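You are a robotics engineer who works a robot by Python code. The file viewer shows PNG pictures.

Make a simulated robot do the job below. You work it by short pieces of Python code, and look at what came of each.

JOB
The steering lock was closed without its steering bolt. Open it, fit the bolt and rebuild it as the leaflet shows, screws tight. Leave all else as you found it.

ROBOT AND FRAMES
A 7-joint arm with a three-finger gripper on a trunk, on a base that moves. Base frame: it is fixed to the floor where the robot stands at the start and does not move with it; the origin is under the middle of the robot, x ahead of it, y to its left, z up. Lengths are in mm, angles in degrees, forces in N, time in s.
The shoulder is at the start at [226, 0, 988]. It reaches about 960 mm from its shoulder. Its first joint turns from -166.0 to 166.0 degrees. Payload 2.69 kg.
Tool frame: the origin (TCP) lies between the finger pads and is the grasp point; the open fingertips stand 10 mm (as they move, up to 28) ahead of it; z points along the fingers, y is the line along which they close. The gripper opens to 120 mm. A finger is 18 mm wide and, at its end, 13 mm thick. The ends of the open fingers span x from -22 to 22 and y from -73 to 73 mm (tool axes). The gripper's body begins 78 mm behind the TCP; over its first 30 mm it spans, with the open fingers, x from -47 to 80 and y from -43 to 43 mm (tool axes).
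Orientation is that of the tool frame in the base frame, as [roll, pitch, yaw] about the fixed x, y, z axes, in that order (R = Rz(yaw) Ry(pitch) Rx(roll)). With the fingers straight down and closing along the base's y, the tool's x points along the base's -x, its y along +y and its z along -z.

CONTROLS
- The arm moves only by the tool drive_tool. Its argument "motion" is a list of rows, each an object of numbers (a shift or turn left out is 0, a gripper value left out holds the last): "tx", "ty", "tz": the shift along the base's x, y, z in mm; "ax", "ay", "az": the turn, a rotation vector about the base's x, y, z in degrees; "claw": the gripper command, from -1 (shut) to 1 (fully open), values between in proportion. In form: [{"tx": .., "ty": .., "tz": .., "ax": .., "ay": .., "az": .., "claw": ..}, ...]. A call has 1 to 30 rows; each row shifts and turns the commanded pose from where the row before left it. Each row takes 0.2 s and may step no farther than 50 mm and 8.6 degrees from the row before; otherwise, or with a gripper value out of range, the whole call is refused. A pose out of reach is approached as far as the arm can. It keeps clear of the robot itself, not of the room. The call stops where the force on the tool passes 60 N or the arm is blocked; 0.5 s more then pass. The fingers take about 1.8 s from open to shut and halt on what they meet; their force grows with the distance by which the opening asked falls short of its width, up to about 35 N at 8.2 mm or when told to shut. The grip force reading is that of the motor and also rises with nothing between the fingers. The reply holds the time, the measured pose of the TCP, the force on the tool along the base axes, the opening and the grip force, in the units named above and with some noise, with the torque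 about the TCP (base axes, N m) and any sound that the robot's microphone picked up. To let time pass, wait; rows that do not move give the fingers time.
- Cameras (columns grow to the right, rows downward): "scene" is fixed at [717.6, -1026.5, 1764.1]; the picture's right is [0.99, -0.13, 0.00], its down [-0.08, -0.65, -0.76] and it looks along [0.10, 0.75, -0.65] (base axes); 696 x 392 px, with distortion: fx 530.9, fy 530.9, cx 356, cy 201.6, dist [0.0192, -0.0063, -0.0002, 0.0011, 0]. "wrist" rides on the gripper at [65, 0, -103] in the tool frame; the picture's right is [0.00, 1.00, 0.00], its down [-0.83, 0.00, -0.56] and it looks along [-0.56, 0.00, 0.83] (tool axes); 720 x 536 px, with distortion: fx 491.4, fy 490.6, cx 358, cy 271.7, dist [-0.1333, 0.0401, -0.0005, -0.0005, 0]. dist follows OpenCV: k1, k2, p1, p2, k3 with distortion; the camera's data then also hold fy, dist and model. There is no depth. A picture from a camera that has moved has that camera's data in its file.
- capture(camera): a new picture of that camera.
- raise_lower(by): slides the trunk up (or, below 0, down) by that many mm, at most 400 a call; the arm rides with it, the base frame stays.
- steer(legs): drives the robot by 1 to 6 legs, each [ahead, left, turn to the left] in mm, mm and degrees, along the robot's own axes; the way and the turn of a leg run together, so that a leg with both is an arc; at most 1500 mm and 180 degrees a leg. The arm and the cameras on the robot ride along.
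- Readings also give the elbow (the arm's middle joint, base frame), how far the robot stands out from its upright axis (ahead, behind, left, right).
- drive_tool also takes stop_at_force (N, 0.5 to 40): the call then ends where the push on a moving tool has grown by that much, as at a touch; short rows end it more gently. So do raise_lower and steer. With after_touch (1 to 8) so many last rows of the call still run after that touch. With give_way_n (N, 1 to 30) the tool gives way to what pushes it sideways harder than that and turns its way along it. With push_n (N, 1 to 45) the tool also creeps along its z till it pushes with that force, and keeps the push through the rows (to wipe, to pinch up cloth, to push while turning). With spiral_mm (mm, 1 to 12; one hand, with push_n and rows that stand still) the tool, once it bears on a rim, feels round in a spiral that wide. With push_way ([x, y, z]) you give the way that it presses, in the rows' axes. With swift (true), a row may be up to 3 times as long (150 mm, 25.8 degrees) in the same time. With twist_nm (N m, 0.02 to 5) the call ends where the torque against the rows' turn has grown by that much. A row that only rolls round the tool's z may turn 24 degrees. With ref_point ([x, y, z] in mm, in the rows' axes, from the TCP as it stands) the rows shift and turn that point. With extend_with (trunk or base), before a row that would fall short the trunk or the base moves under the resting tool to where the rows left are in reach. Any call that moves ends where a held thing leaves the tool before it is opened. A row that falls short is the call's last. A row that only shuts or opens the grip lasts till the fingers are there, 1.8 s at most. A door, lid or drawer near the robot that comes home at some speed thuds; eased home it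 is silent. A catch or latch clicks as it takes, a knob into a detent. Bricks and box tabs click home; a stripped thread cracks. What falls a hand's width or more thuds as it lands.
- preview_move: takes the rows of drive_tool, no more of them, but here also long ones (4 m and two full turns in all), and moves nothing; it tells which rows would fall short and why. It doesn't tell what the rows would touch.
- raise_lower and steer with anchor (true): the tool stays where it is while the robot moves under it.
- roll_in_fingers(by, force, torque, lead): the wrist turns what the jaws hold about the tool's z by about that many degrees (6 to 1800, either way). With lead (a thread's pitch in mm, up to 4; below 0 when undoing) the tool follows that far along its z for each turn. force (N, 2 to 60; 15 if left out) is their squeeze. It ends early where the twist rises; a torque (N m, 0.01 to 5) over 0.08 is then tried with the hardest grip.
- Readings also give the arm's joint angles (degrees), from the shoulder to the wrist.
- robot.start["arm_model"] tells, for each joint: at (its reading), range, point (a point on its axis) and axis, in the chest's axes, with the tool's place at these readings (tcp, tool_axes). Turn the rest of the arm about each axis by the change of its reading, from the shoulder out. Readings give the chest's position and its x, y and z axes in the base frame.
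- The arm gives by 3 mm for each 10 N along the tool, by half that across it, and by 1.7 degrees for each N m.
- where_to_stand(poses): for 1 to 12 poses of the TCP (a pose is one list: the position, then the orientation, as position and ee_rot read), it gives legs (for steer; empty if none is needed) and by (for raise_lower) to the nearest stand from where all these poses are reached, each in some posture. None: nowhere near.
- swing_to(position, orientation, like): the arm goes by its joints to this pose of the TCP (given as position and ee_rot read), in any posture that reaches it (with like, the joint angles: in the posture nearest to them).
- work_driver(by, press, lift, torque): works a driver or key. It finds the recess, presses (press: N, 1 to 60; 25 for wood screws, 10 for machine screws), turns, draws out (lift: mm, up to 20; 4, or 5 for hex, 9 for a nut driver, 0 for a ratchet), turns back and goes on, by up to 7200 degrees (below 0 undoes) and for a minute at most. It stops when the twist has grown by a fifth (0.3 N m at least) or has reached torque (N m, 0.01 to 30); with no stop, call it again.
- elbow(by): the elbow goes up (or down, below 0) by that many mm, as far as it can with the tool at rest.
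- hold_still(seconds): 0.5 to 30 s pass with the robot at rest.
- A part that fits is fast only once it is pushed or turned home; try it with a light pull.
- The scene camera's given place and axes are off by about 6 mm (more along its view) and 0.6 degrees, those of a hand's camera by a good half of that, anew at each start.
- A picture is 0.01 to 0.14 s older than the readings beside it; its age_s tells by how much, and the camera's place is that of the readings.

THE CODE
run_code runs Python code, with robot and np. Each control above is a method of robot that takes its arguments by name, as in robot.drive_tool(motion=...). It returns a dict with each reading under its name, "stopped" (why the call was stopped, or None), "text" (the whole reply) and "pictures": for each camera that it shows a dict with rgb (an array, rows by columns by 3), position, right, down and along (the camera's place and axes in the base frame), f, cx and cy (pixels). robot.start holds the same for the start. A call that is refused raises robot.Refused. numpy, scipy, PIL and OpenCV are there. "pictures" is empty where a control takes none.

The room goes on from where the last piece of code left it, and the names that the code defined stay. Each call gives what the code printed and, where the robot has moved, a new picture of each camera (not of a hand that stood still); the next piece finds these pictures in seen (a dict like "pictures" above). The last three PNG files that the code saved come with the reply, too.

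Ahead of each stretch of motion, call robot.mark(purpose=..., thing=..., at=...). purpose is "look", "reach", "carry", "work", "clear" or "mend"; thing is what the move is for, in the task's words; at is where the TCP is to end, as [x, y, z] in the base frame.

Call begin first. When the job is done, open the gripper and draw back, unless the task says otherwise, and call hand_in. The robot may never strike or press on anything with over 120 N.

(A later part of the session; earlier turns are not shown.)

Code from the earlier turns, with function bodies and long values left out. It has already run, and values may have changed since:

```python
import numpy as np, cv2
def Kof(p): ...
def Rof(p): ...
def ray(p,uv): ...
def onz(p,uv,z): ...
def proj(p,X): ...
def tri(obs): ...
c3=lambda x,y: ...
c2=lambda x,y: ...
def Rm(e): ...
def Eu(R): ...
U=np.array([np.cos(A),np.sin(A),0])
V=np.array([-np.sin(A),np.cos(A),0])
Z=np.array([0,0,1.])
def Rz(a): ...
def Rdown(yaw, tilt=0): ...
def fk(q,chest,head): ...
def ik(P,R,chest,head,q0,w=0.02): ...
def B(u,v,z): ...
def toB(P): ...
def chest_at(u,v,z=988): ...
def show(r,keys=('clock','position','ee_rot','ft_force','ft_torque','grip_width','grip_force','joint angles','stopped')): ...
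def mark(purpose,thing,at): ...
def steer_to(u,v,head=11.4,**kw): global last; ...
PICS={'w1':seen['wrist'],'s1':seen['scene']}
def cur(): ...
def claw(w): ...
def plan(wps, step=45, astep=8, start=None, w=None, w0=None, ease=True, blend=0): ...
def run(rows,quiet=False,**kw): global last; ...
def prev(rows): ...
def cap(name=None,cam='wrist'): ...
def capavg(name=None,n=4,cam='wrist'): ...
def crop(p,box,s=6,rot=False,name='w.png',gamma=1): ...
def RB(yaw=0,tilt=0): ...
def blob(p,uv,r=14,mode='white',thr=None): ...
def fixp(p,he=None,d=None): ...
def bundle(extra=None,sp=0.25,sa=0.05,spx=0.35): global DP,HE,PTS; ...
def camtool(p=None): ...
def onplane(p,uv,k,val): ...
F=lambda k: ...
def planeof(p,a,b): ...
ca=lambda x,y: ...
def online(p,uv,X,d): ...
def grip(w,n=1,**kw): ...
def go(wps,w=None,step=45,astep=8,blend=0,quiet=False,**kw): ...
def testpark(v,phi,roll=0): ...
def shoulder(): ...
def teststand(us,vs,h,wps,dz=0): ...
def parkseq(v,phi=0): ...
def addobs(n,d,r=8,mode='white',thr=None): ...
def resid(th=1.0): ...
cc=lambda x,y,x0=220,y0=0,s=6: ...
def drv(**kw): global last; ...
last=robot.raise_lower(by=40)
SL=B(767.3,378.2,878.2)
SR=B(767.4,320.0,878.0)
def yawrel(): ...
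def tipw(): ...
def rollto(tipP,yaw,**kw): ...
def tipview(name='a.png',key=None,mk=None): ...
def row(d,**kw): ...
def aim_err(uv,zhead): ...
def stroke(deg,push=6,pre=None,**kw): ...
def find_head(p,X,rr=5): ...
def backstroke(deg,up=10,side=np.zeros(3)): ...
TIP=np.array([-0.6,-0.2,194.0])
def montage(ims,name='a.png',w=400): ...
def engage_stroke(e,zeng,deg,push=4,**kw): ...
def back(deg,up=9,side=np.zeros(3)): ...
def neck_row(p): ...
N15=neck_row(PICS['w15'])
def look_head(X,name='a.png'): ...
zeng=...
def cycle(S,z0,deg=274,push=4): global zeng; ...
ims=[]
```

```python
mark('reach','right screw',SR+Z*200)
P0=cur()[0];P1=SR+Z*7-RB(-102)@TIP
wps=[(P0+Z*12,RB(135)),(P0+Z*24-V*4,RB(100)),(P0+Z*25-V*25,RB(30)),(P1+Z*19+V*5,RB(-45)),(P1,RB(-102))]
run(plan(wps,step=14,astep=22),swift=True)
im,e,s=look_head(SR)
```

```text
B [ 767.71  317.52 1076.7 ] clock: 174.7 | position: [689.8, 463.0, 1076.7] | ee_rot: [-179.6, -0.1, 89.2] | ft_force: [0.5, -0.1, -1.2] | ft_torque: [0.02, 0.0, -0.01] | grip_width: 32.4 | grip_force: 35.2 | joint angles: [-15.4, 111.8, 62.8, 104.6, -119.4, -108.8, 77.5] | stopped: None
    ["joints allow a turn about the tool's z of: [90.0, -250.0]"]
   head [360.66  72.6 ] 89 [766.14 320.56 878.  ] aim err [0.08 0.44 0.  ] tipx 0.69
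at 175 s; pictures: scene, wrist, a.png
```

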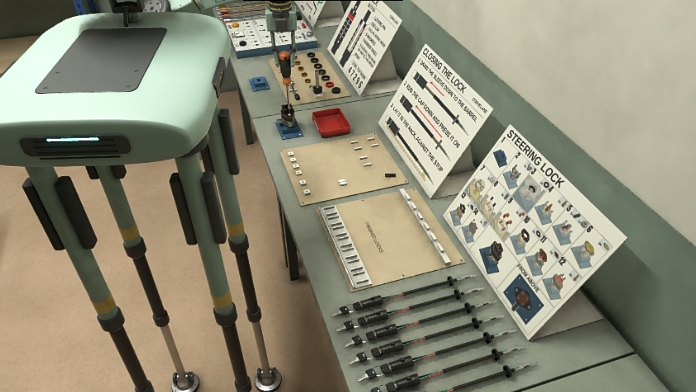

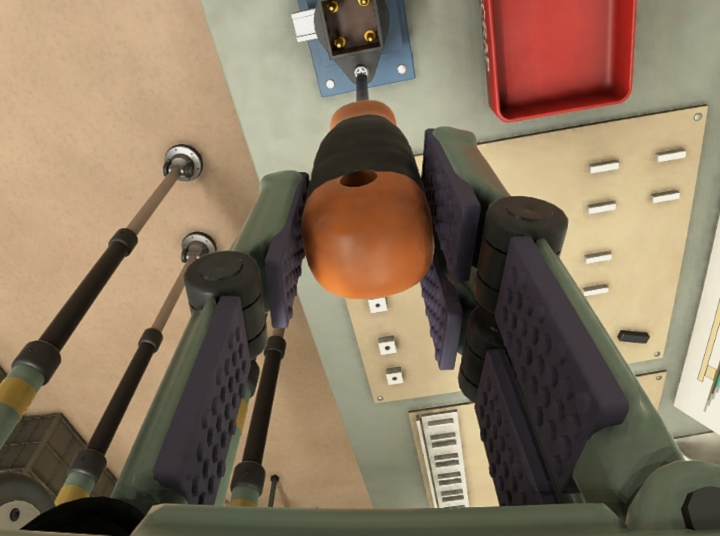

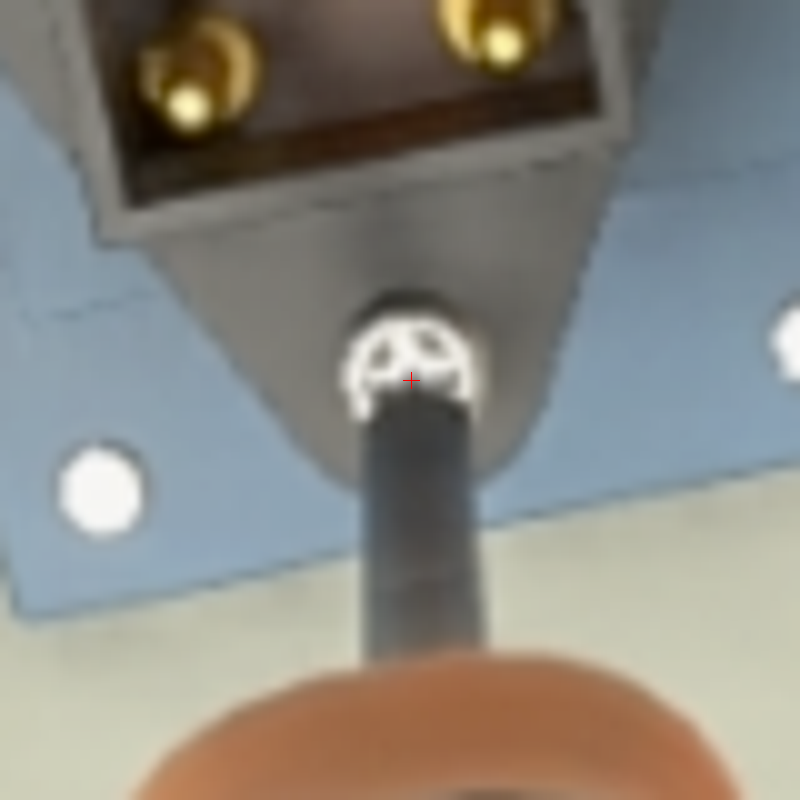

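```python
mark('work','right screw',B(767.5,318,1068))
dz=1068.3-cur()[0][2]
def brief(r): print(toB(r['position']),round(yawrel(),1),r['ft_force'],r['ft_torque'],r['ee_rot'][:2],r['stopped'])
brief(run([row(e+Z*dz*.4),dict(tz=dz*.6),dict(),dict(),dict(az=5),dict(az=5)],push_n=8,quiet=True));ims=[tipview(None)]
for a in (8,12):
    brief(run([dict(az=a/2)]*2,push_n=8,quiet=True));ims.append(tipview(None))
montage(ims,w=550)
```

```text
[ 769.35  317.6  1067.8 ] -92.6 [0.7, -0.7, 6.8] [-0.16, -0.09, -0.09] [-179.7, 0.0] None
[ 768.53  319.09 1068.3 ] -84.3 [1.7, -0.5, 7.2] [-0.13, -0.08, -0.03] [-179.9, 0.0] None
[ 768.06  317.76 1068.3 ] -72.2 [0.4, 0.0, 7.7] [-0.03, 0.02, 0.01] [-179.9, -0.2] None
at 178 s; pictures: scene, wrist, a.png
```

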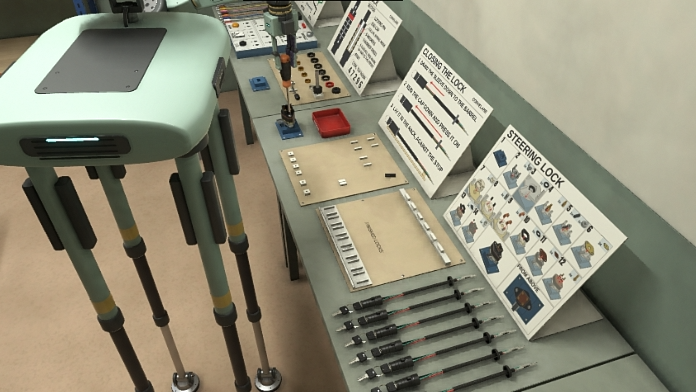

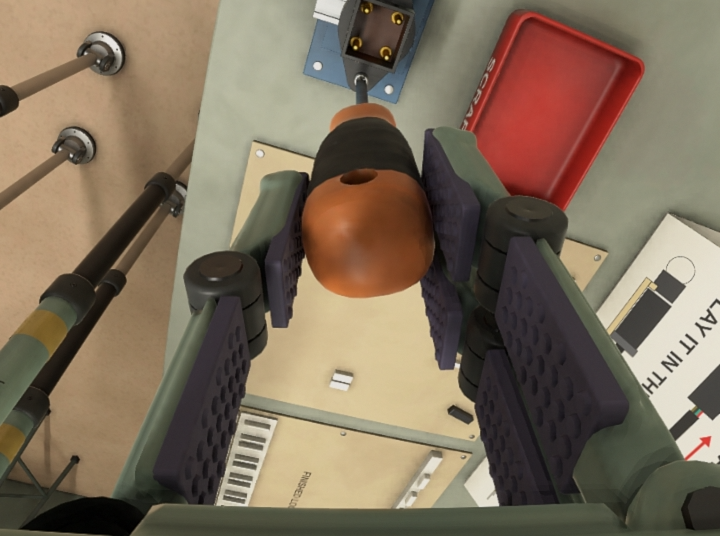

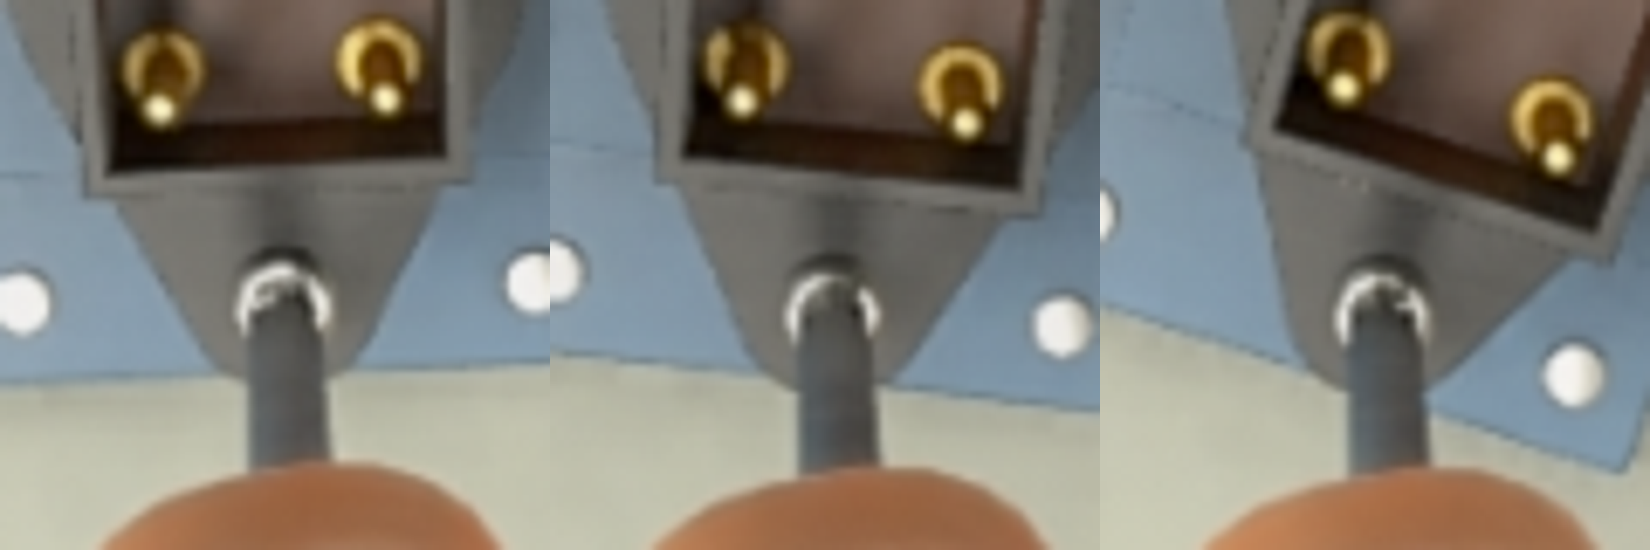

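```python
r=run([dict(az=207/9)]*9,push_n=4,quiet=True);brief(r);zeng=r['position'][2]
ims=[tipview(None)]
for i in range(4):
    if not cycle(SR,1068.5): break
montage(ims)
```

```text
[ 770.28  318.64 1069.7 ] 134.6 [0.2, -0.8, 3.1] [-0.03, 0.05, -0.02] [-179.8, -0.2] None
   head [359.53  75.62] 92 [767.63 320.4  879.4 ] aim err [1.   1.78 0.01] tipx -2.2
stroke end [ 770.06  320.11 1070.3 ] 135 [0.2, -0.4, 3.2] [-0.1, 0.16, -0.01] [179.8, -0.1] None
   head [361.16  79.01] 118 [767.26 321.27 880.  ] aim err [-0.97 -1.24 -0.01] tipx -0.97
stroke end [ 768.34  319.64 1070.4 ] 135 [-0.4, -0.5, 2.4] [-0.03, 0.02, -0.02] [-179.7, -0.3] None
   head [360.85  76.63] 97 [768.83 321.07 880.1 ] aim err [0.28 0.1  0.  ] tipx -1.42
stroke end [ 767.97  320.84 1072.  ] 135 [-0.5, -0.6, 3.7] [-0.16, 0.02, 0.01] [-179.9, -0.2] None
   head [361.66  76.57] 92 [768.23 319.95 881.7 ] aim err [ 0.92  0.03 -0.  ] tipx -1.6
stroke end [ 768.53  318.58 1072.  ] 135 [-1.2, -0.2, 2.6] [-0.1, 0.14, 0.01] [-179.9, -0.4] None
at 209 s; pictures: scene, wrist, a.png
```

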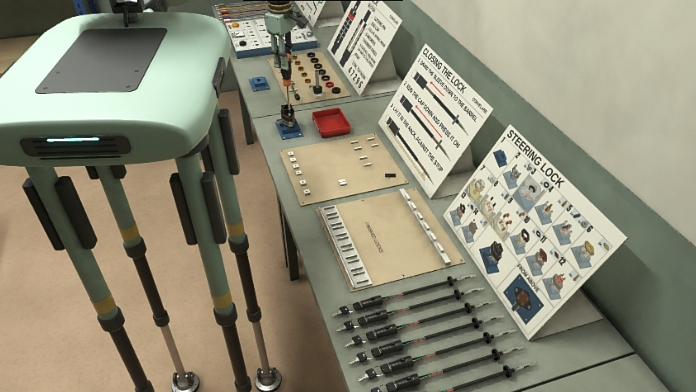

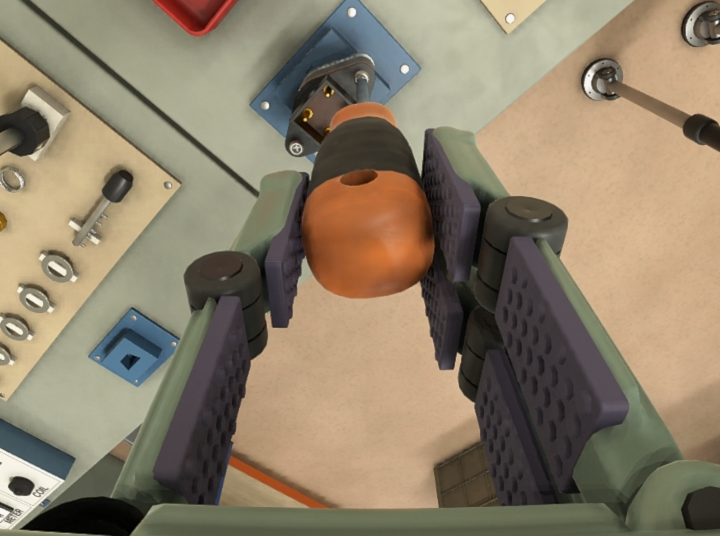

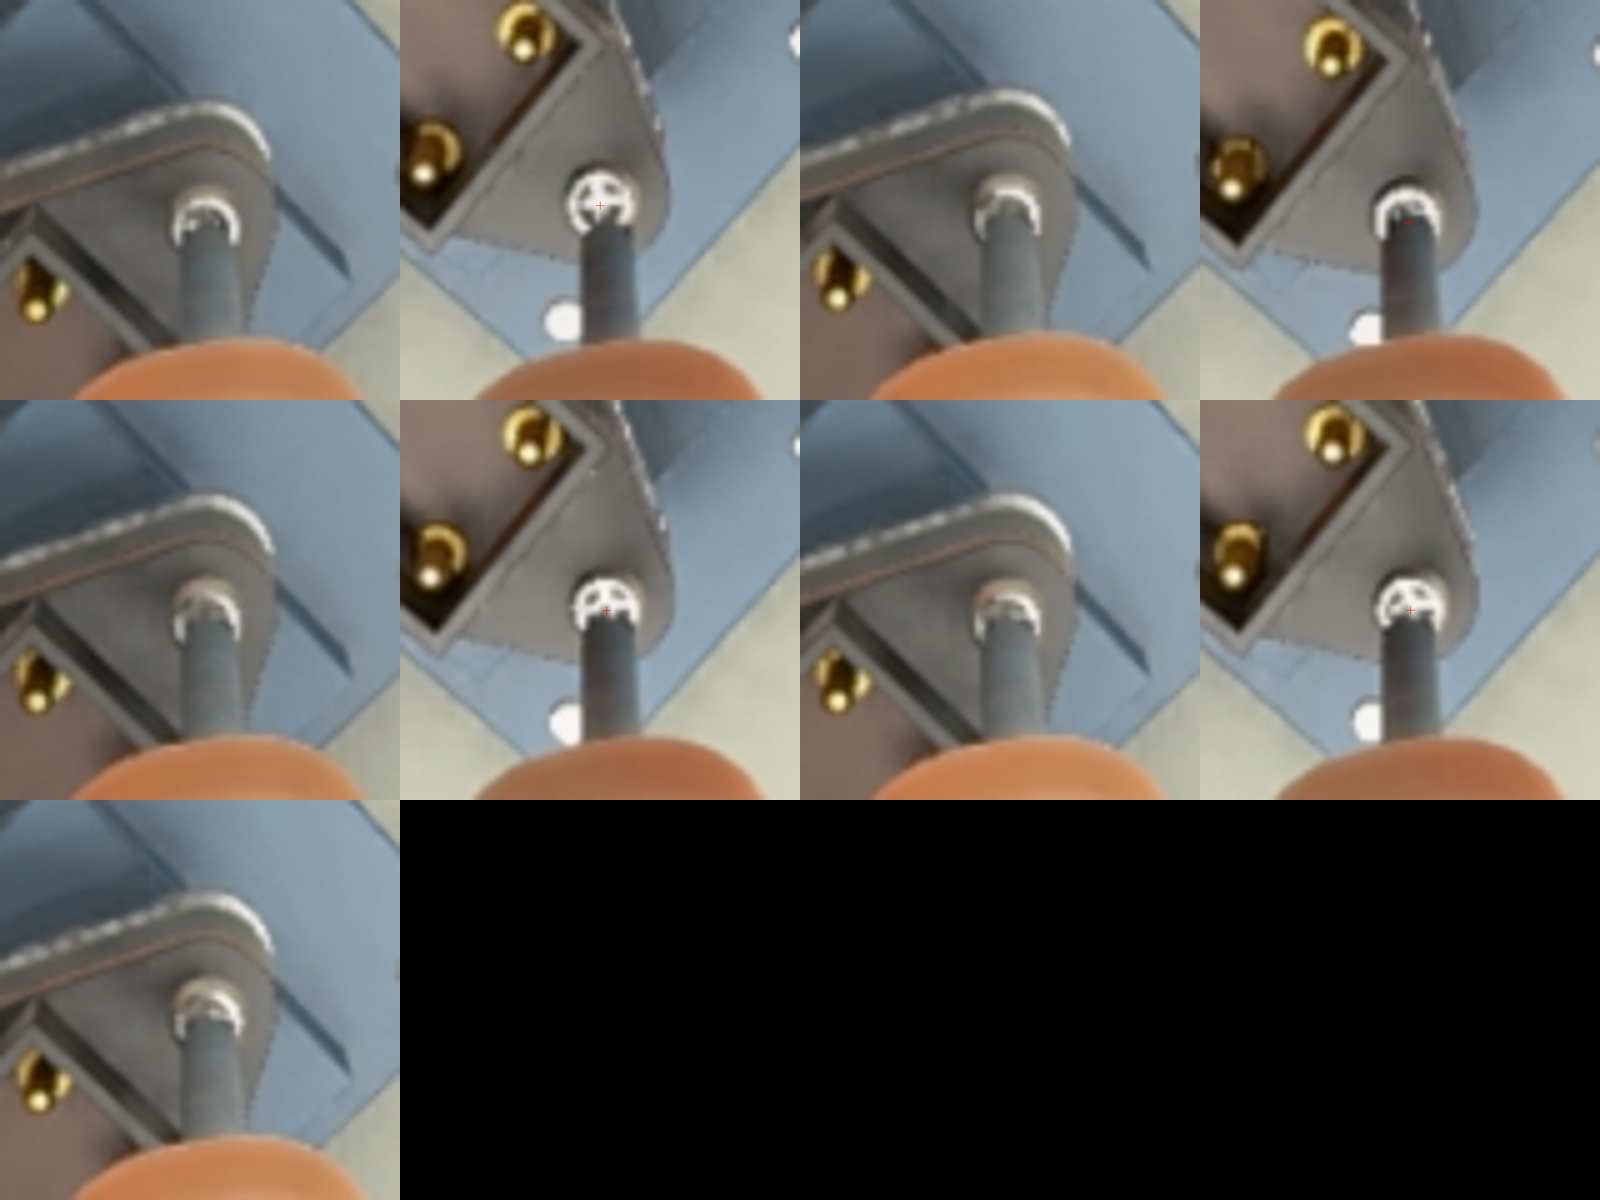

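```python
ims=[]
for i in range(4):
    if not cycle(SR,1068.5): break
montage(ims)
p=capavg('w17',3);crop(p,(270,40,400,170),9,False,'b.png',0.75)
```

```text
head [361.12  78.46] 83 [768.88 320.12 881.7 ] aim err [-0.36 -0.68 -0.01] tipx -1.58
stroke end [ 768.02  317.56 1071.7 ] 135 [-0.3, -0.5, 3.5] [-0.05, 0.02, -0.01] [-179.6, -0.1] None
   head [359.5   76.03] 100 [767.35 319.16 881.4 ] aim err [0.49 1.35 0.01] tipx -2.04
stroke end [ 769.63  319.48 1073.3 ] 135 [-1.5, -0.2, 3.3] [-0.08, 0.17, -0.01] [-180.0, -0.1] None
   head [360.2   79.41] 84 [767.93 320.07 883.  ] aim err [-1.43 -0.89 -0.  ] tipx -1.07
stroke end [ 767.92  319.11 1072.7 ] 135 [-0.4, -0.3, 3.4] [-0.04, 0.15, 0.0] [-179.9, -0.2] None
   head [360.68  75.17] 92 [766.84 319.3  882.4 ] aim err [1.01 0.87 0.01] tipx -1.67
stroke end [ 770.08  318.67 1072.  ] 135 [-0.7, -0.1, 2.4] [-0.1, 0.18, -0.01] [180.0, 0.1] None
at 238 s; pictures: scene, wrist, a.png, b.png
```

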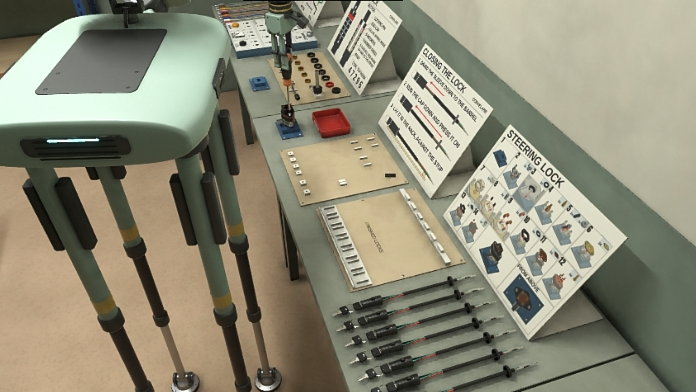

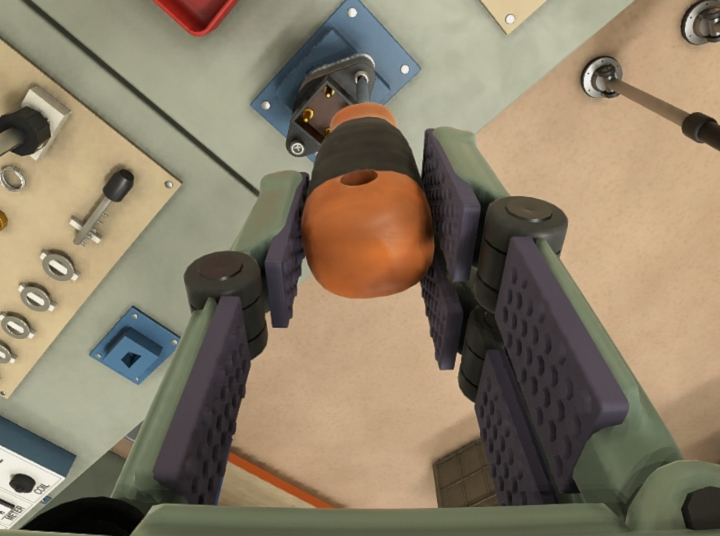

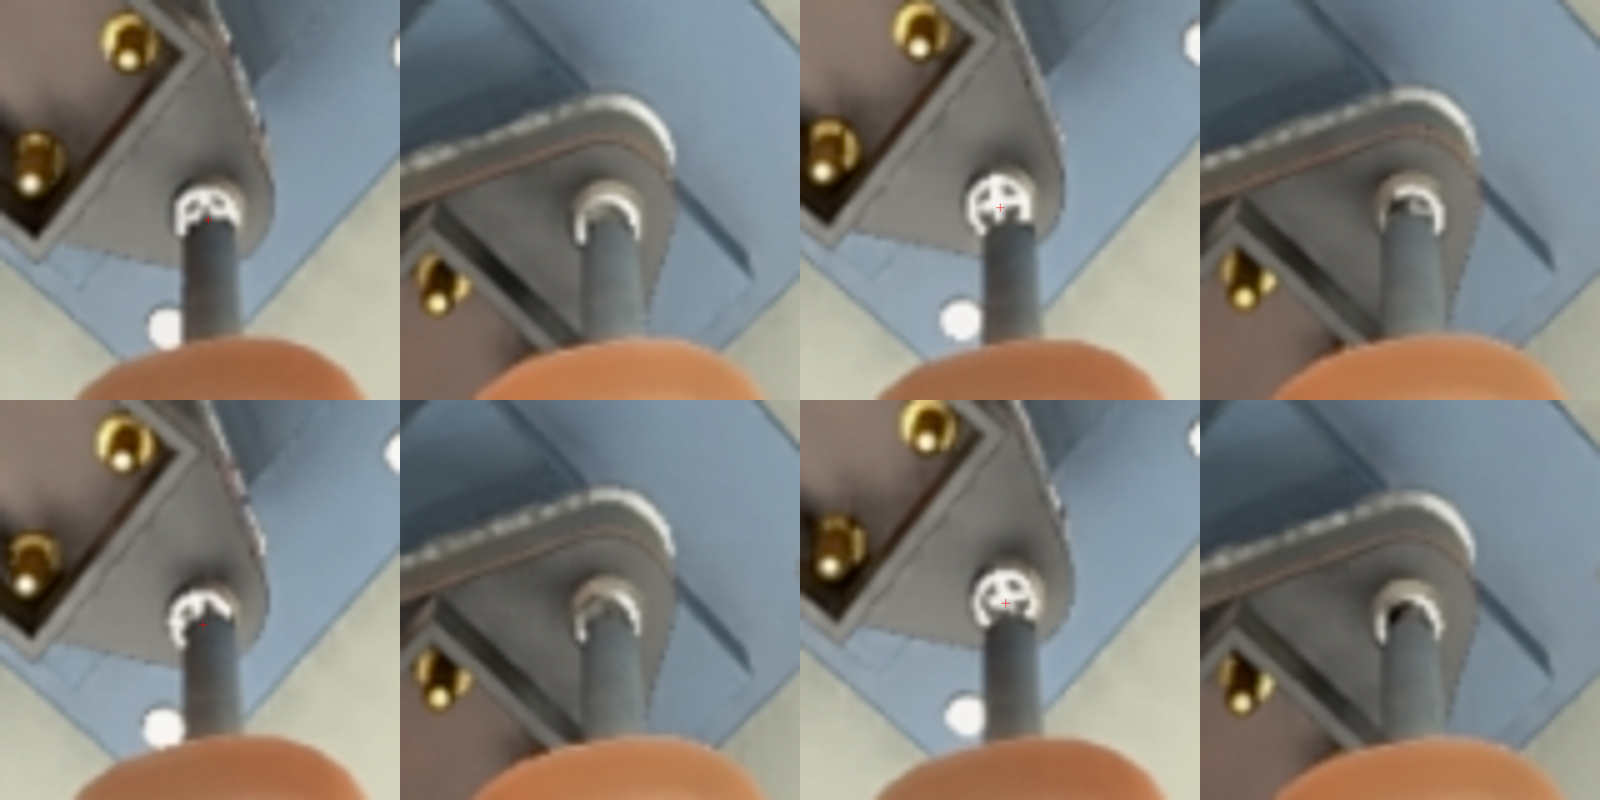

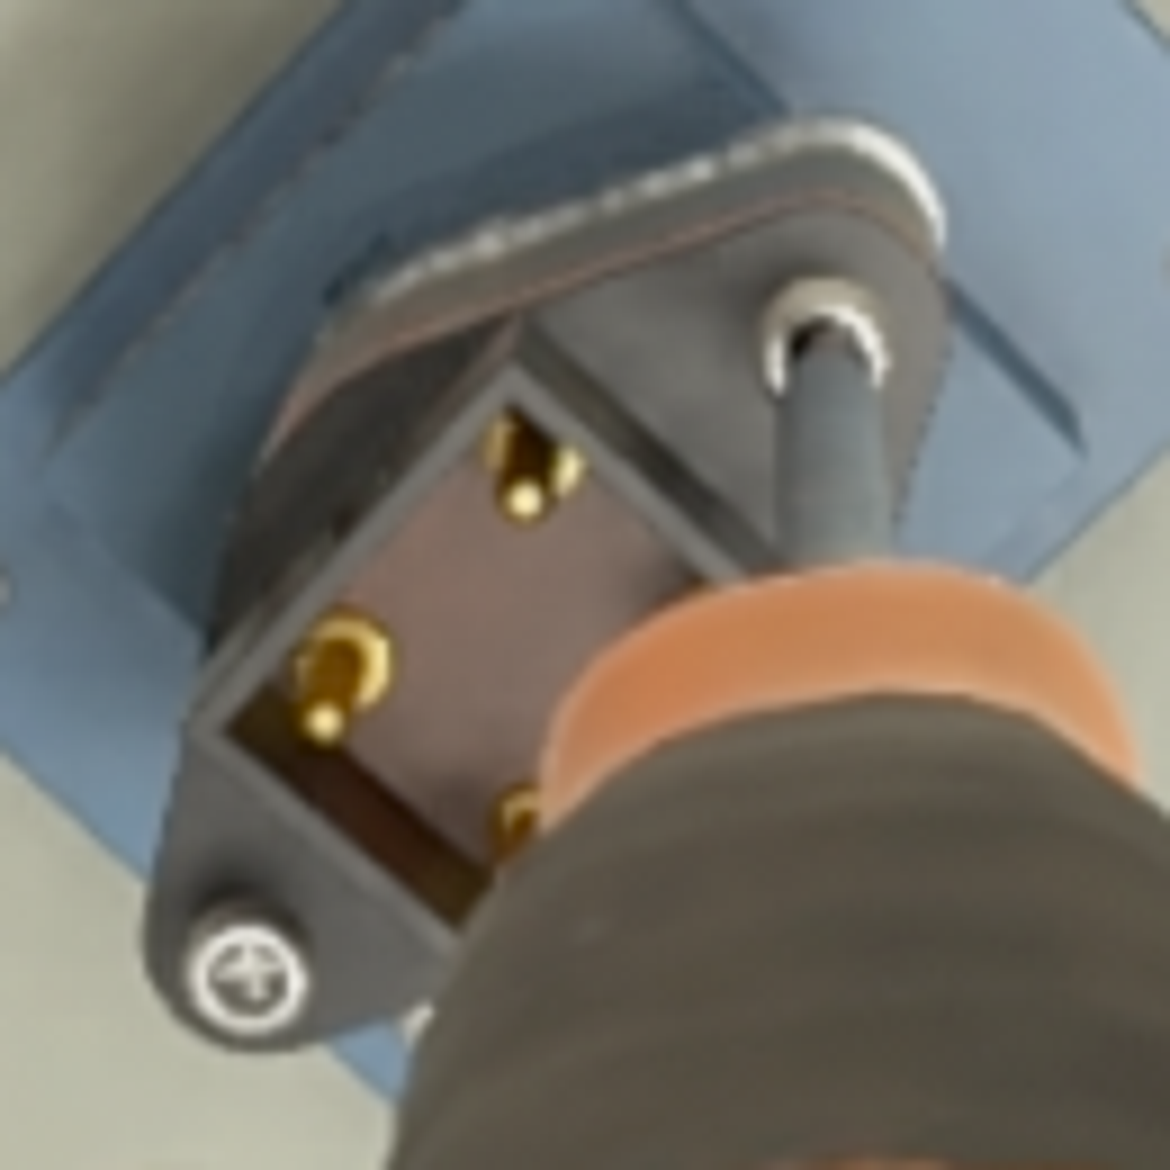

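```python
P0=cur()[0];RH2=RB(-0.3,85.7);GP=B(632,431.7,818.3)
wps=[(P0+Z*14,RB(135)),(P0+Z*32,RB(118)),(B(760,355,1112),RB(60)),(B(725,400,1098),RB(0,20)),(B(650,427,1005),RB(0,60)),(B(630,431.7,905),RH2),(GP+Z*25,RH2)]
rows=plan(wps,step=42,astep=8,blend=0.5);print(len(rows))
r=prev(plan(wps+[(GP,RH2),(GP-U*20,RH2)],step=90,astep=20))
```

```text
29
13 every row is in reach
at 238 s; pictures: scene, wrist
```

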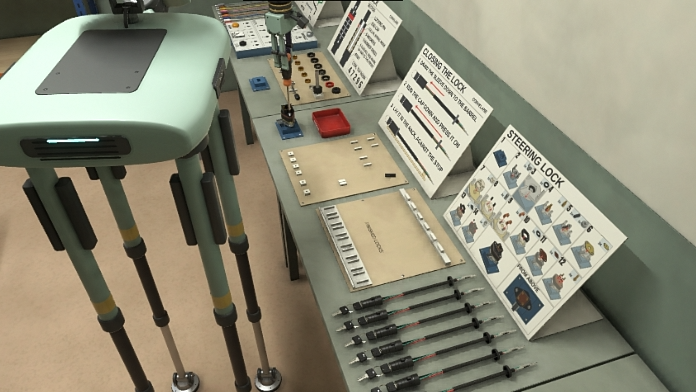

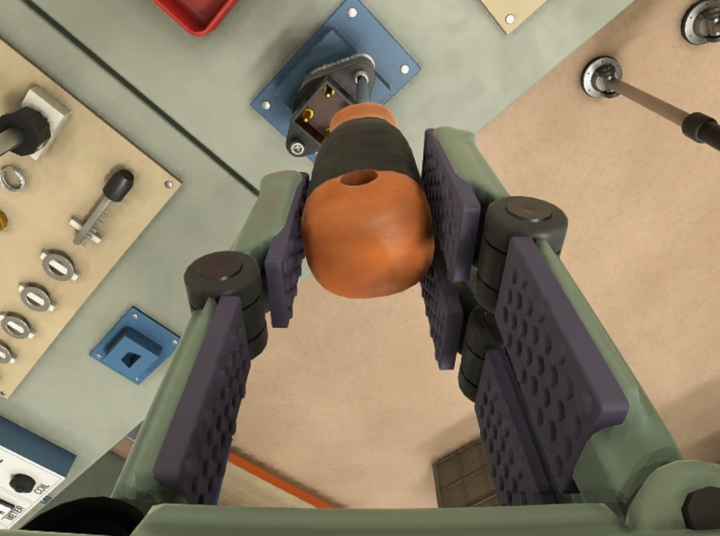

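```python
mark('carry','screwdriver',GP)
rows=[dict(tz=7),dict(tz=12)]+plan(wps[1:-1],step=44,astep=8.4,blend=0.5,start=(P0+Z*19,cur()[1]),ease=False);print(len(rows))
run(rows)
p=capavg('w18',5);crop(p,(90,20,310,170),8,True,None);im=crop(p,(90,10,310,170),8,False,None,0.7).rotate(180);im.save('a.png')
```

```text
27
B [630.7  431.35 904.9 ] clock: 243.7 | position: [533.0, 547.5, 904.9] | ee_rot: [176.2, 85.3, -172.6] | ft_force: [0.5, 0.3, -0.1] | ft_torque: [0.0, 0.09, 0.02] | grip_width: 32.4 | grip_force: 35.1 | joint angles: [-84.0, 13.8, 69.1, 133.6, -95.7, -84.2, 42.1] | stopped: None
    ["joints allow a turn about the tool's z of: [130.0, -260.0]"]
at 244 s; pictures: scene, wrist, a.png
```

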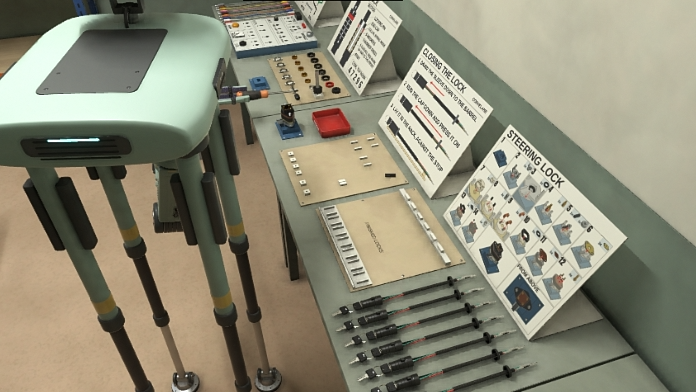

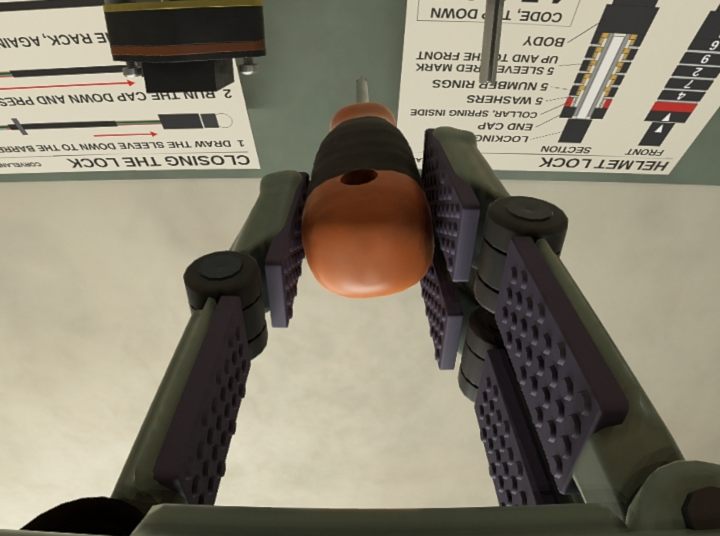

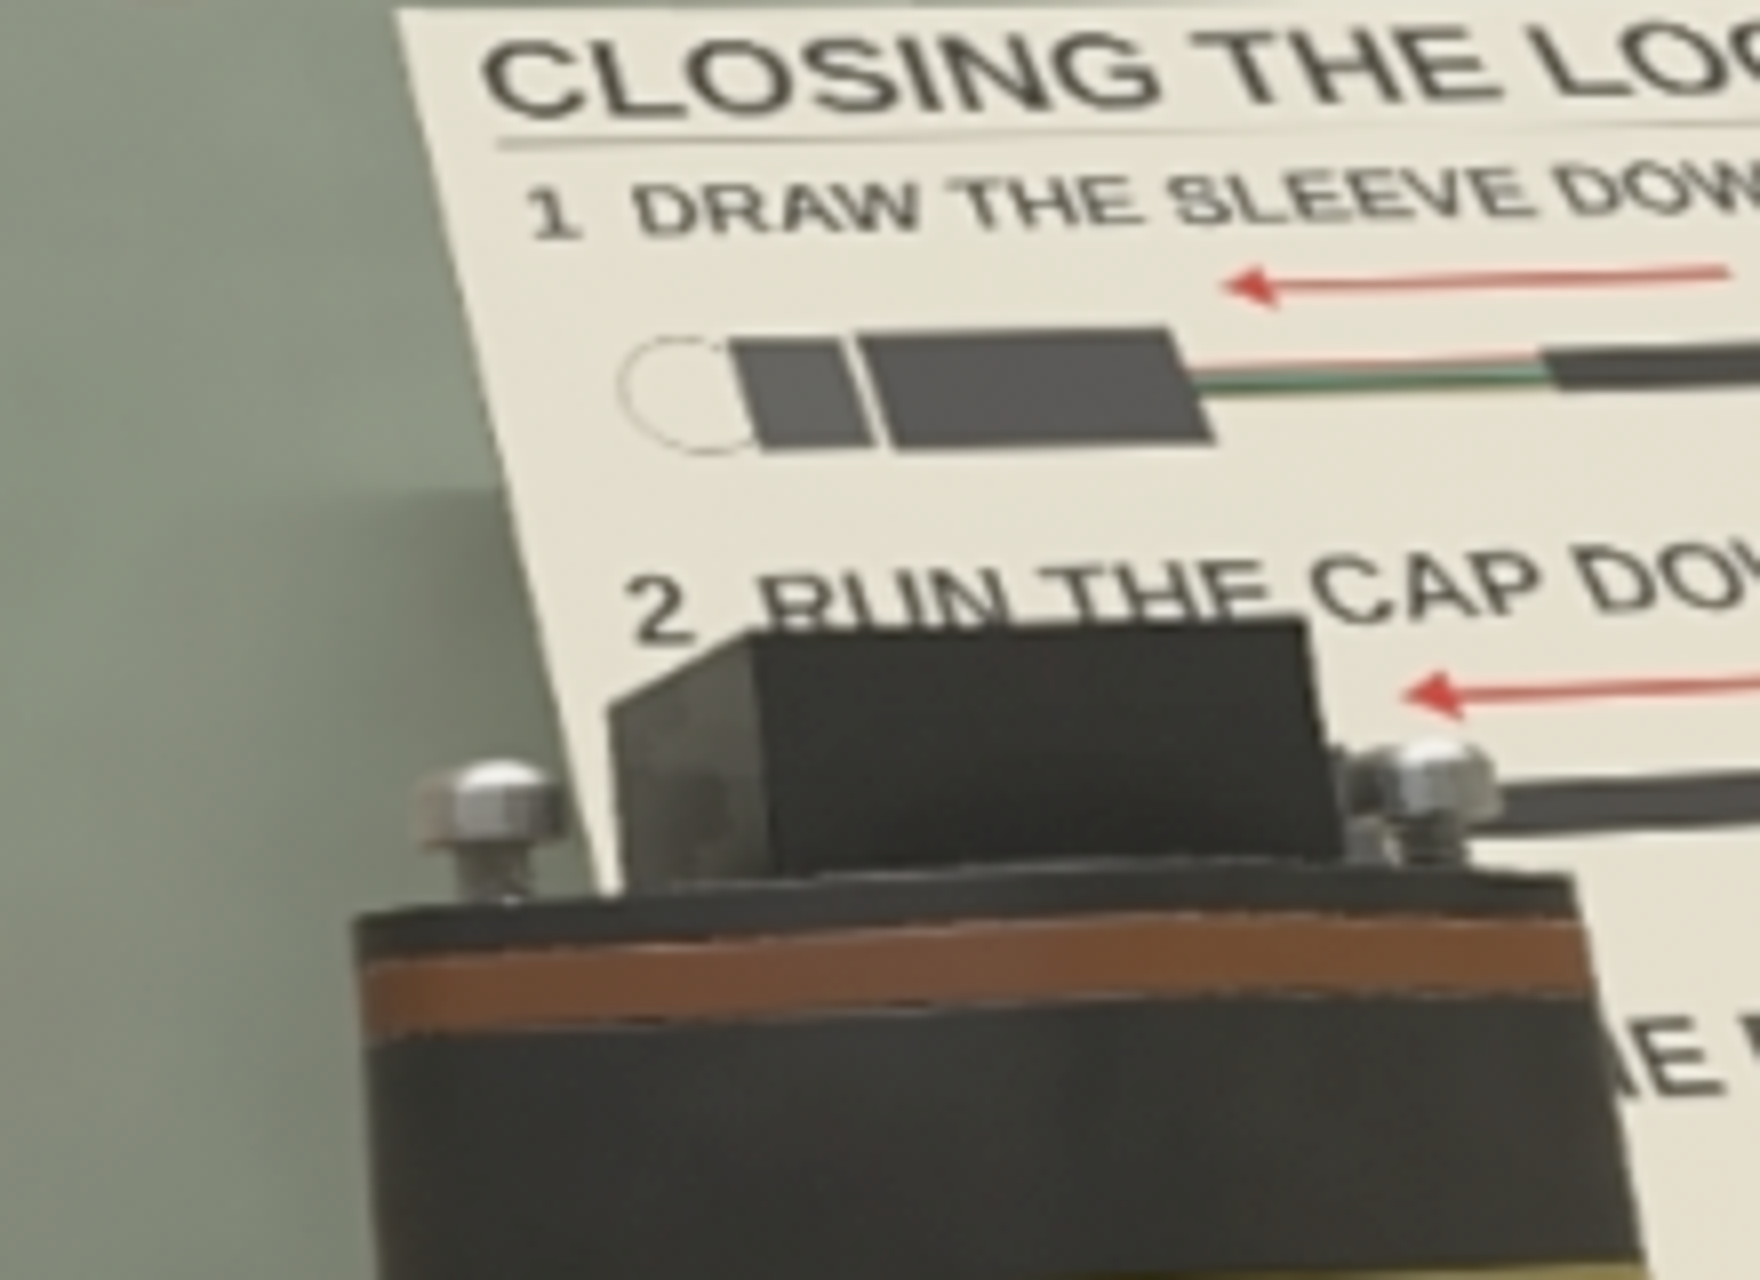

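```python
def onu(p,uv,u):
    o,d=ray(p,uv);o=toB(o);d=toB(d);return o+d*(u-o[0])/d[0]
q=F('w18');cr=lambda x,y:(90+(1760-x)/8-.5,10+(1280-y)/8-.5)
for n,xy,u in [('cover top',(1200,857),744.5),('brown top',(1200,913),744.5),('spacer top',(1200,991),744.5),('yellow top',(1280,1272),744.5),('box L',(750,630),750.5),('box R',(1304,618),750.5),('box back',(608,708),783.5),('headL top',(495,760),764),('headL bot',(495,845),764),('headR top',(1430,738),764)]:
    print(n,onu(q,cr(*xy),u))
go([(GP+Z*45,RH2)],step=30,quiet=True) if False else None
go([(GP+Z*4,RH2)],step=30)
r=run([dict(tz=-1.5)]*5,stop_at_force=1.5);print(toB(cur()[1][:,2])*57.3)
p=capavg('w19',3)
```

```text
cover top [744.5  342.65 872.13]
brown top [744.5  343.12 869.2 ]
spacer top [744.5  343.75 865.16]
yellow top [744.5  341.58 850.85]
box L [750.5  364.74 885.94]
box R [750.5  331.97 885.68]
box back [783.5  365.34 886.16]
headL top [764.   377.19 880.7 ]
headL bot [764.   377.61 875.83]
headR top [764.   319.57 880.29]
B [629.92 434.05 822.5 ] clock: 244.9 | position: [531.7, 550.0, 822.5] | ee_rot: [177.4, 85.6, -171.8] | ft_force: [0.0, -1.0, -1.4] | ft_torque: [0.01, 0.07, -0.01] | grip_width: 32.4 | grip_force: 35.3 | joint angles: [-93.5, -9.5, 69.2, 126.7, -84.4, -105.6, 57.3] | stopped: None
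    ["joints allow a turn about the tool's z of: [110.0, -230.0]"]
B [630.65 433.09 819.3 ] clock: 246.2 | position: [532.6, 549.2, 819.3] | ee_rot: [177.3, 85.7, -171.8] | ft_force: [0.6, -0.2, 0.2] | ft_torque: [-0.02, 0.02, 0.06] | grip_width: 32.4 | grip_force: 34.8 | joint angles: [-91.0, -9.1, 66.8, 126.5, -84.7, -105.1, 57.7] | stopped: stopped in row 4: the force on the tool changed by as much as was asked; the commanded pose now lies on the row's line, as far along as the tool got
    ["joints allow a turn about the tool's z of: [110.0, -230.0]", "stopped in row 4: the force on the tool changed by as much as was asked; the commanded pose now lies on the row's line, as far along as the tool got"]
[57.14 -0.49 -4.29]
at 246 s; pictures: scene, wrist
```

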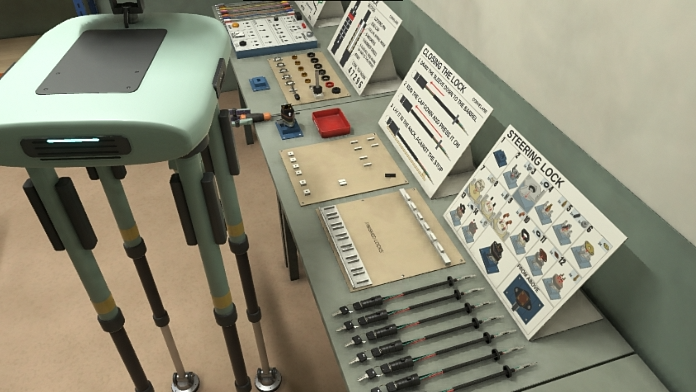

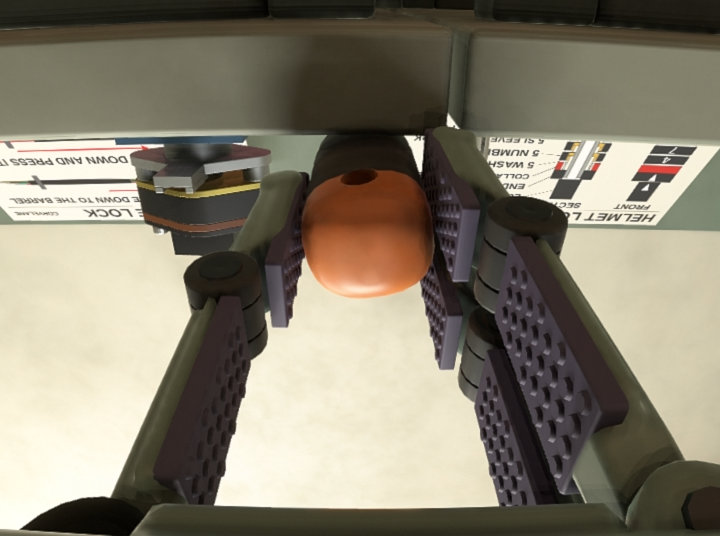

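```python
DPARK=cur()
mark('clear','screwdriver',B(632,433,870))
grip(54,quiet=True);capavg('w20',3)
LK=B(767.2,349.2,0)
mark('reach','cover',LK+Z*903)
wps=[(B(630,433,868),RB(0,80)),(B(665,420,935),RB(-15,45)),(B(735,375,965),RB(-60,12)),(LK+Z*945,RB(-90))]
rows=plan(wps,blend=0.6,w=46);rows[0]['claw']=rows[1]['claw']=claw(54);r=prev(rows)
if 'every row' in r['text']:
    run(rows);p=capavg('w21',5);crop(p,(220,60,520,300),5,False,'a.png',0.7)
```

```text
18 every row is in reach
B [768.21 348.84 945.4 ] clock: 250.9 | position: [684.1, 493.8, 945.4] | ee_rot: [179.9, 0.1, 101.4] | ft_force: [-0.7, -0.2, 0.4] | ft_torque: [-0.02, 0.02, -0.01] | grip_width: 45.6 | grip_force: 0.1 | joint angles: [-19.6, 101.9, 74.4, 113.9, -107.4, -99.0, 67.5] | stopped: None
    ["joints allow a turn about the tool's z of: [100.0, -240.0]"]
at 251 s; pictures: scene, wrist, a.png
```

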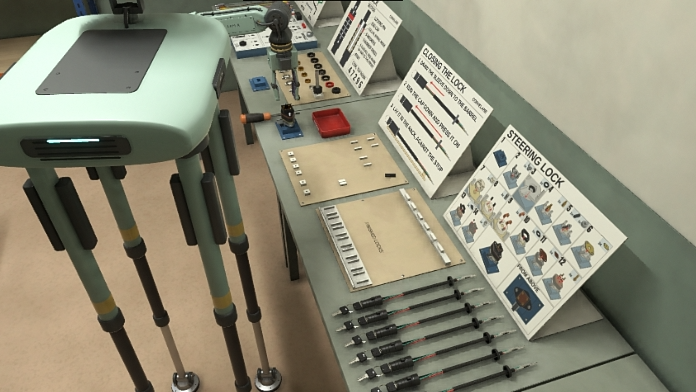

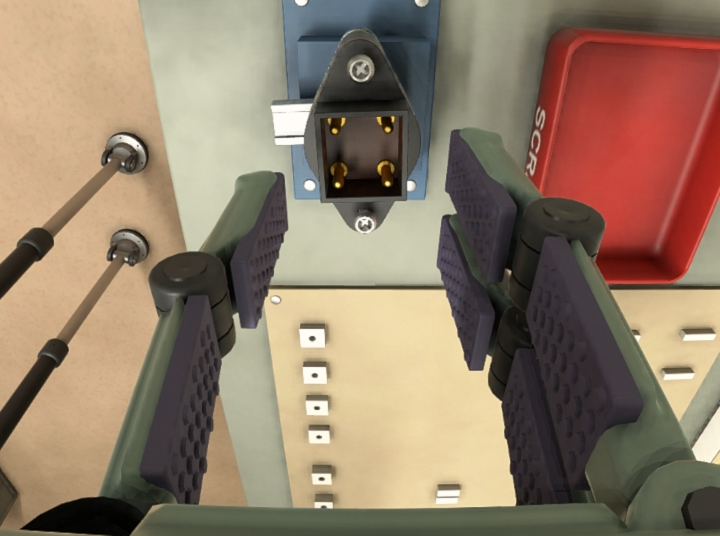

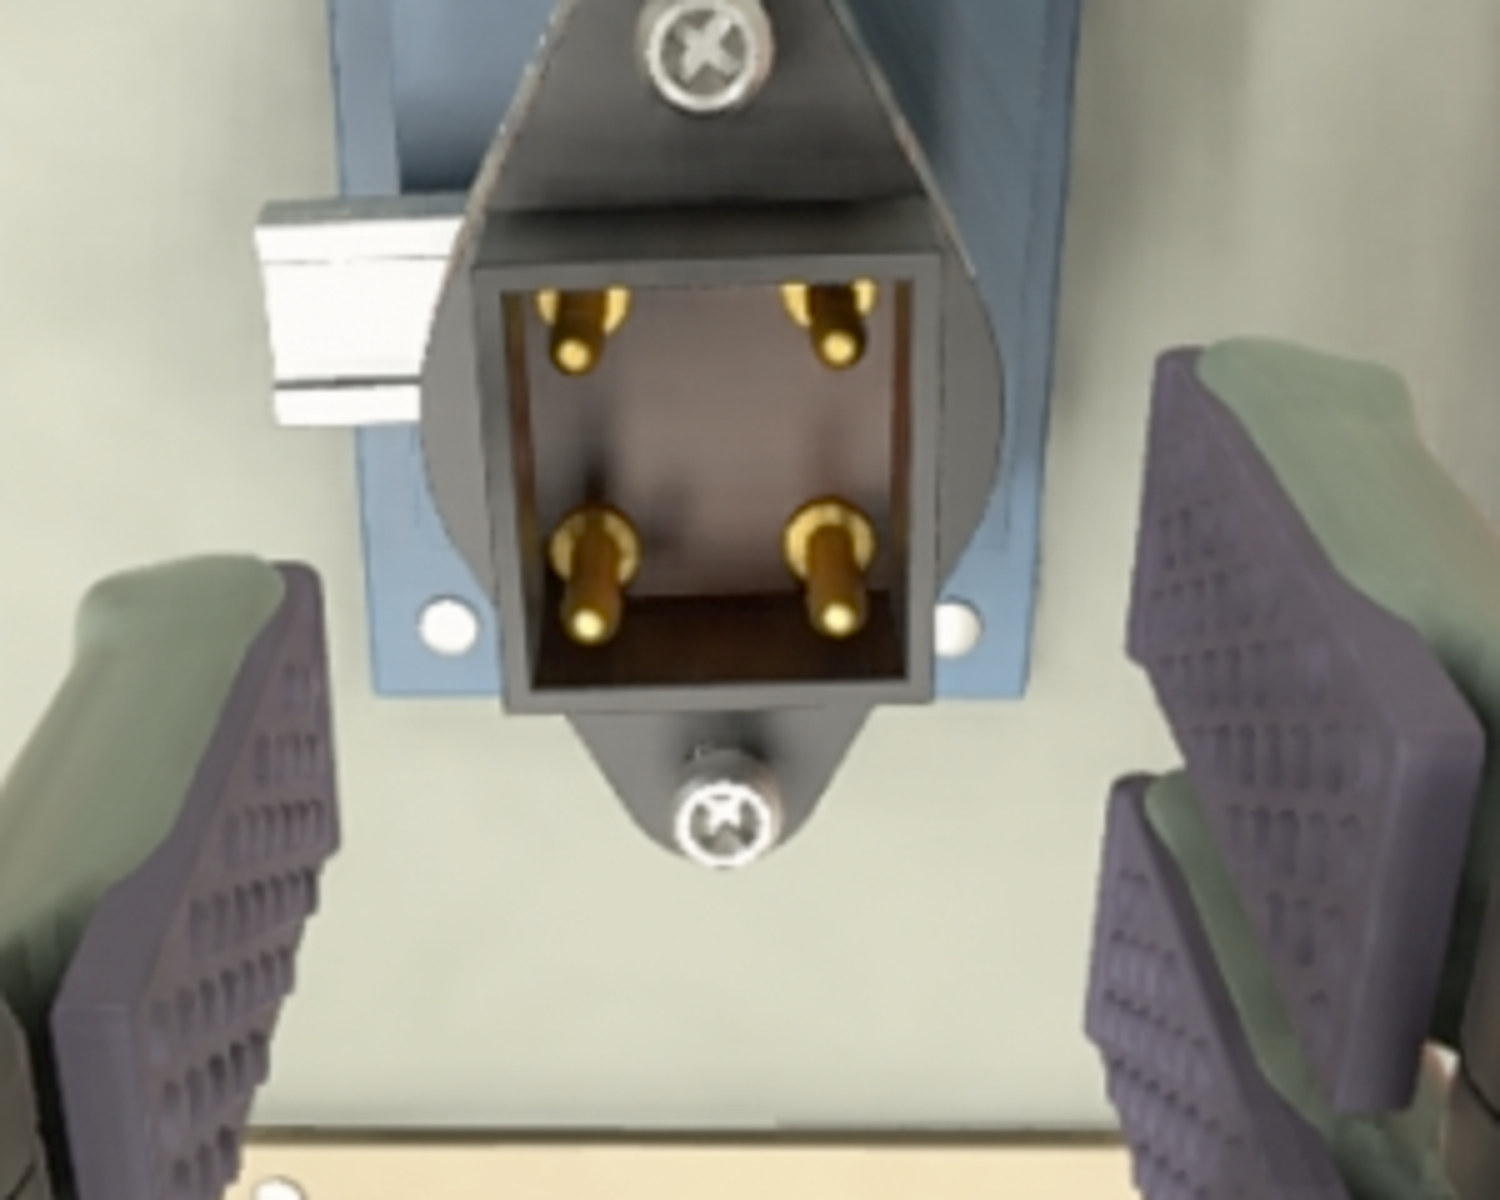

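```python
c5=lambda x,y:cc(x,y,220,60,5)
addobs('f1',{'w21':c5(449,627)},8)
addobs('h1',{'w21':(312.5,338)},5,'dark');addobs('h2',{'w21':(314.5,375)},5,'dark');addobs('h3',{'w21':(316.5,407.5)},4,'dark');addobs('h4',{'w21':(318.5,436.5)},4,'dark')
addobs('bFL',{'w18':cr(750,630),'w21':c5(472,267)},mode=None)
addobs('bFR',{'w18':cr(1304,618),'w21':c5(504,715)},mode=None)
addobs('bBL',{'w18':cr(608,708),'w21':c5(940,254)},mode=None)
bundle();resid()
for n in ['f1','f3','sR','bFL','bFR','bBL','r1','r2','r3','r4','r5','r6','s3','h1']: print(n,toB(PTS[n]))
zb=np.mean([PTS[n][2] for n in('bFL','bFR','bBL')]);q=F('w21')
C=np.array([toB(onz(q,c5(*xy),zb)) for xy in [(472,267),(940,254),(932,702),(504,715)]]);print(C,C.mean(0))
print('yaw',np.degrees(np.arctan2(-(C[0]+C[1]-C[2]-C[3])[0],(C[0]+C[1]-C[2]-C[3])[1])),np.degrees(np.arctan2((C[1]+C[2]-C[0]-C[3])[1],(C[1]+C[2]-C[0]-C[3])[0])))
print('heads',toB(onz(q,c5(702,55),zb-5.3)),toB(onz(q,c5(725,825),zb-5.3)))
print('nose',toB(onz(q,c5(420,400),zb-14)),toB(onz(q,c5(1004,400),zb-14)))
for w,L,R_ in [(120,[(133,202),(146,260)],[(612,157),(594,219),(585,248),(571,299)]),(80,[(220,182),(228,236)],[(519,137),(508,197),(503,224),(493,273)]),(45.6,[c5(320,570),c5(341,845)],[c5(1157,352),c5(1127,655),c5(1112,782),c5(1086,1030)])]:
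    print(w,[onplane(camtool(),uv,1,-w/2)[[0,2]] for uv in L],[onplane(camtool(),uv,1,w/2)[[0,2]] for uv in R_])
```

```text
HE [-3.3   2.54 -1.1  -0.29  0.35 -0.14] sd [0.37 0.78 1.04 0.05 0.06 0.04] rms 0.6160246915778472 max 4.221437953559481
f1 w0 [-1.48  0.48]
f1 [739.93 303.21 807.33]
f3 [793.33 395.18 808.15]
sR [767.08 319.94 878.05]
bFL [750.45 364.46 885.86]
bFR [751.65 331.07 885.85]
bBL [781.81 365.58 885.85]
r1 [944.94 198.99 814.33]
r2 [945.08 161.04 814.45]
r3 [945.3  109.21 814.61]
r4 [945.44  71.28 814.23]
r5 [1001.96  199.32  814.49]
r6 [1001.94  161.34  814.53]
s3 [1023.92  227.56  808.17]
h1 [737.61 199.19 813.47]
[[749.95 364.28 885.85]
 [781.32 365.42 885.85]
 [782.71 332.1  885.85]
 [751.08 330.82 885.85]] [766.27 348.16 885.85]
yaw 2.15568263688242 2.194965407984306
heads [765.3  377.2  880.55] [767.71 318.74 880.55]
nose [744.54 350.18 871.85] [788.29 350.52 871.85]
120 [array([9.76, 5.69]), array([-7.05,  4.42])] [array([22.28,  6.44]), array([4.82, 6.66]), array([-4.35,  6.92]), array([-21.38,   6.13])]
80 [array([ 9.85, 17.38]), array([-6.88, 17.03])] [array([22.23, 19.58]), array([ 4.52, 19.92]), array([-4.22, 19.97]), array([-22.08,  20.67])]
45.6 [array([11.2 , 19.69]), array([-5.74, 19.33])] [array([21.8 , 25.57]), array([ 3.83, 25.15]), array([-4.7 , 25.55]), array([-22.25,  25.07])]
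at 251 s; pictures: none, as the robot has not moved
```

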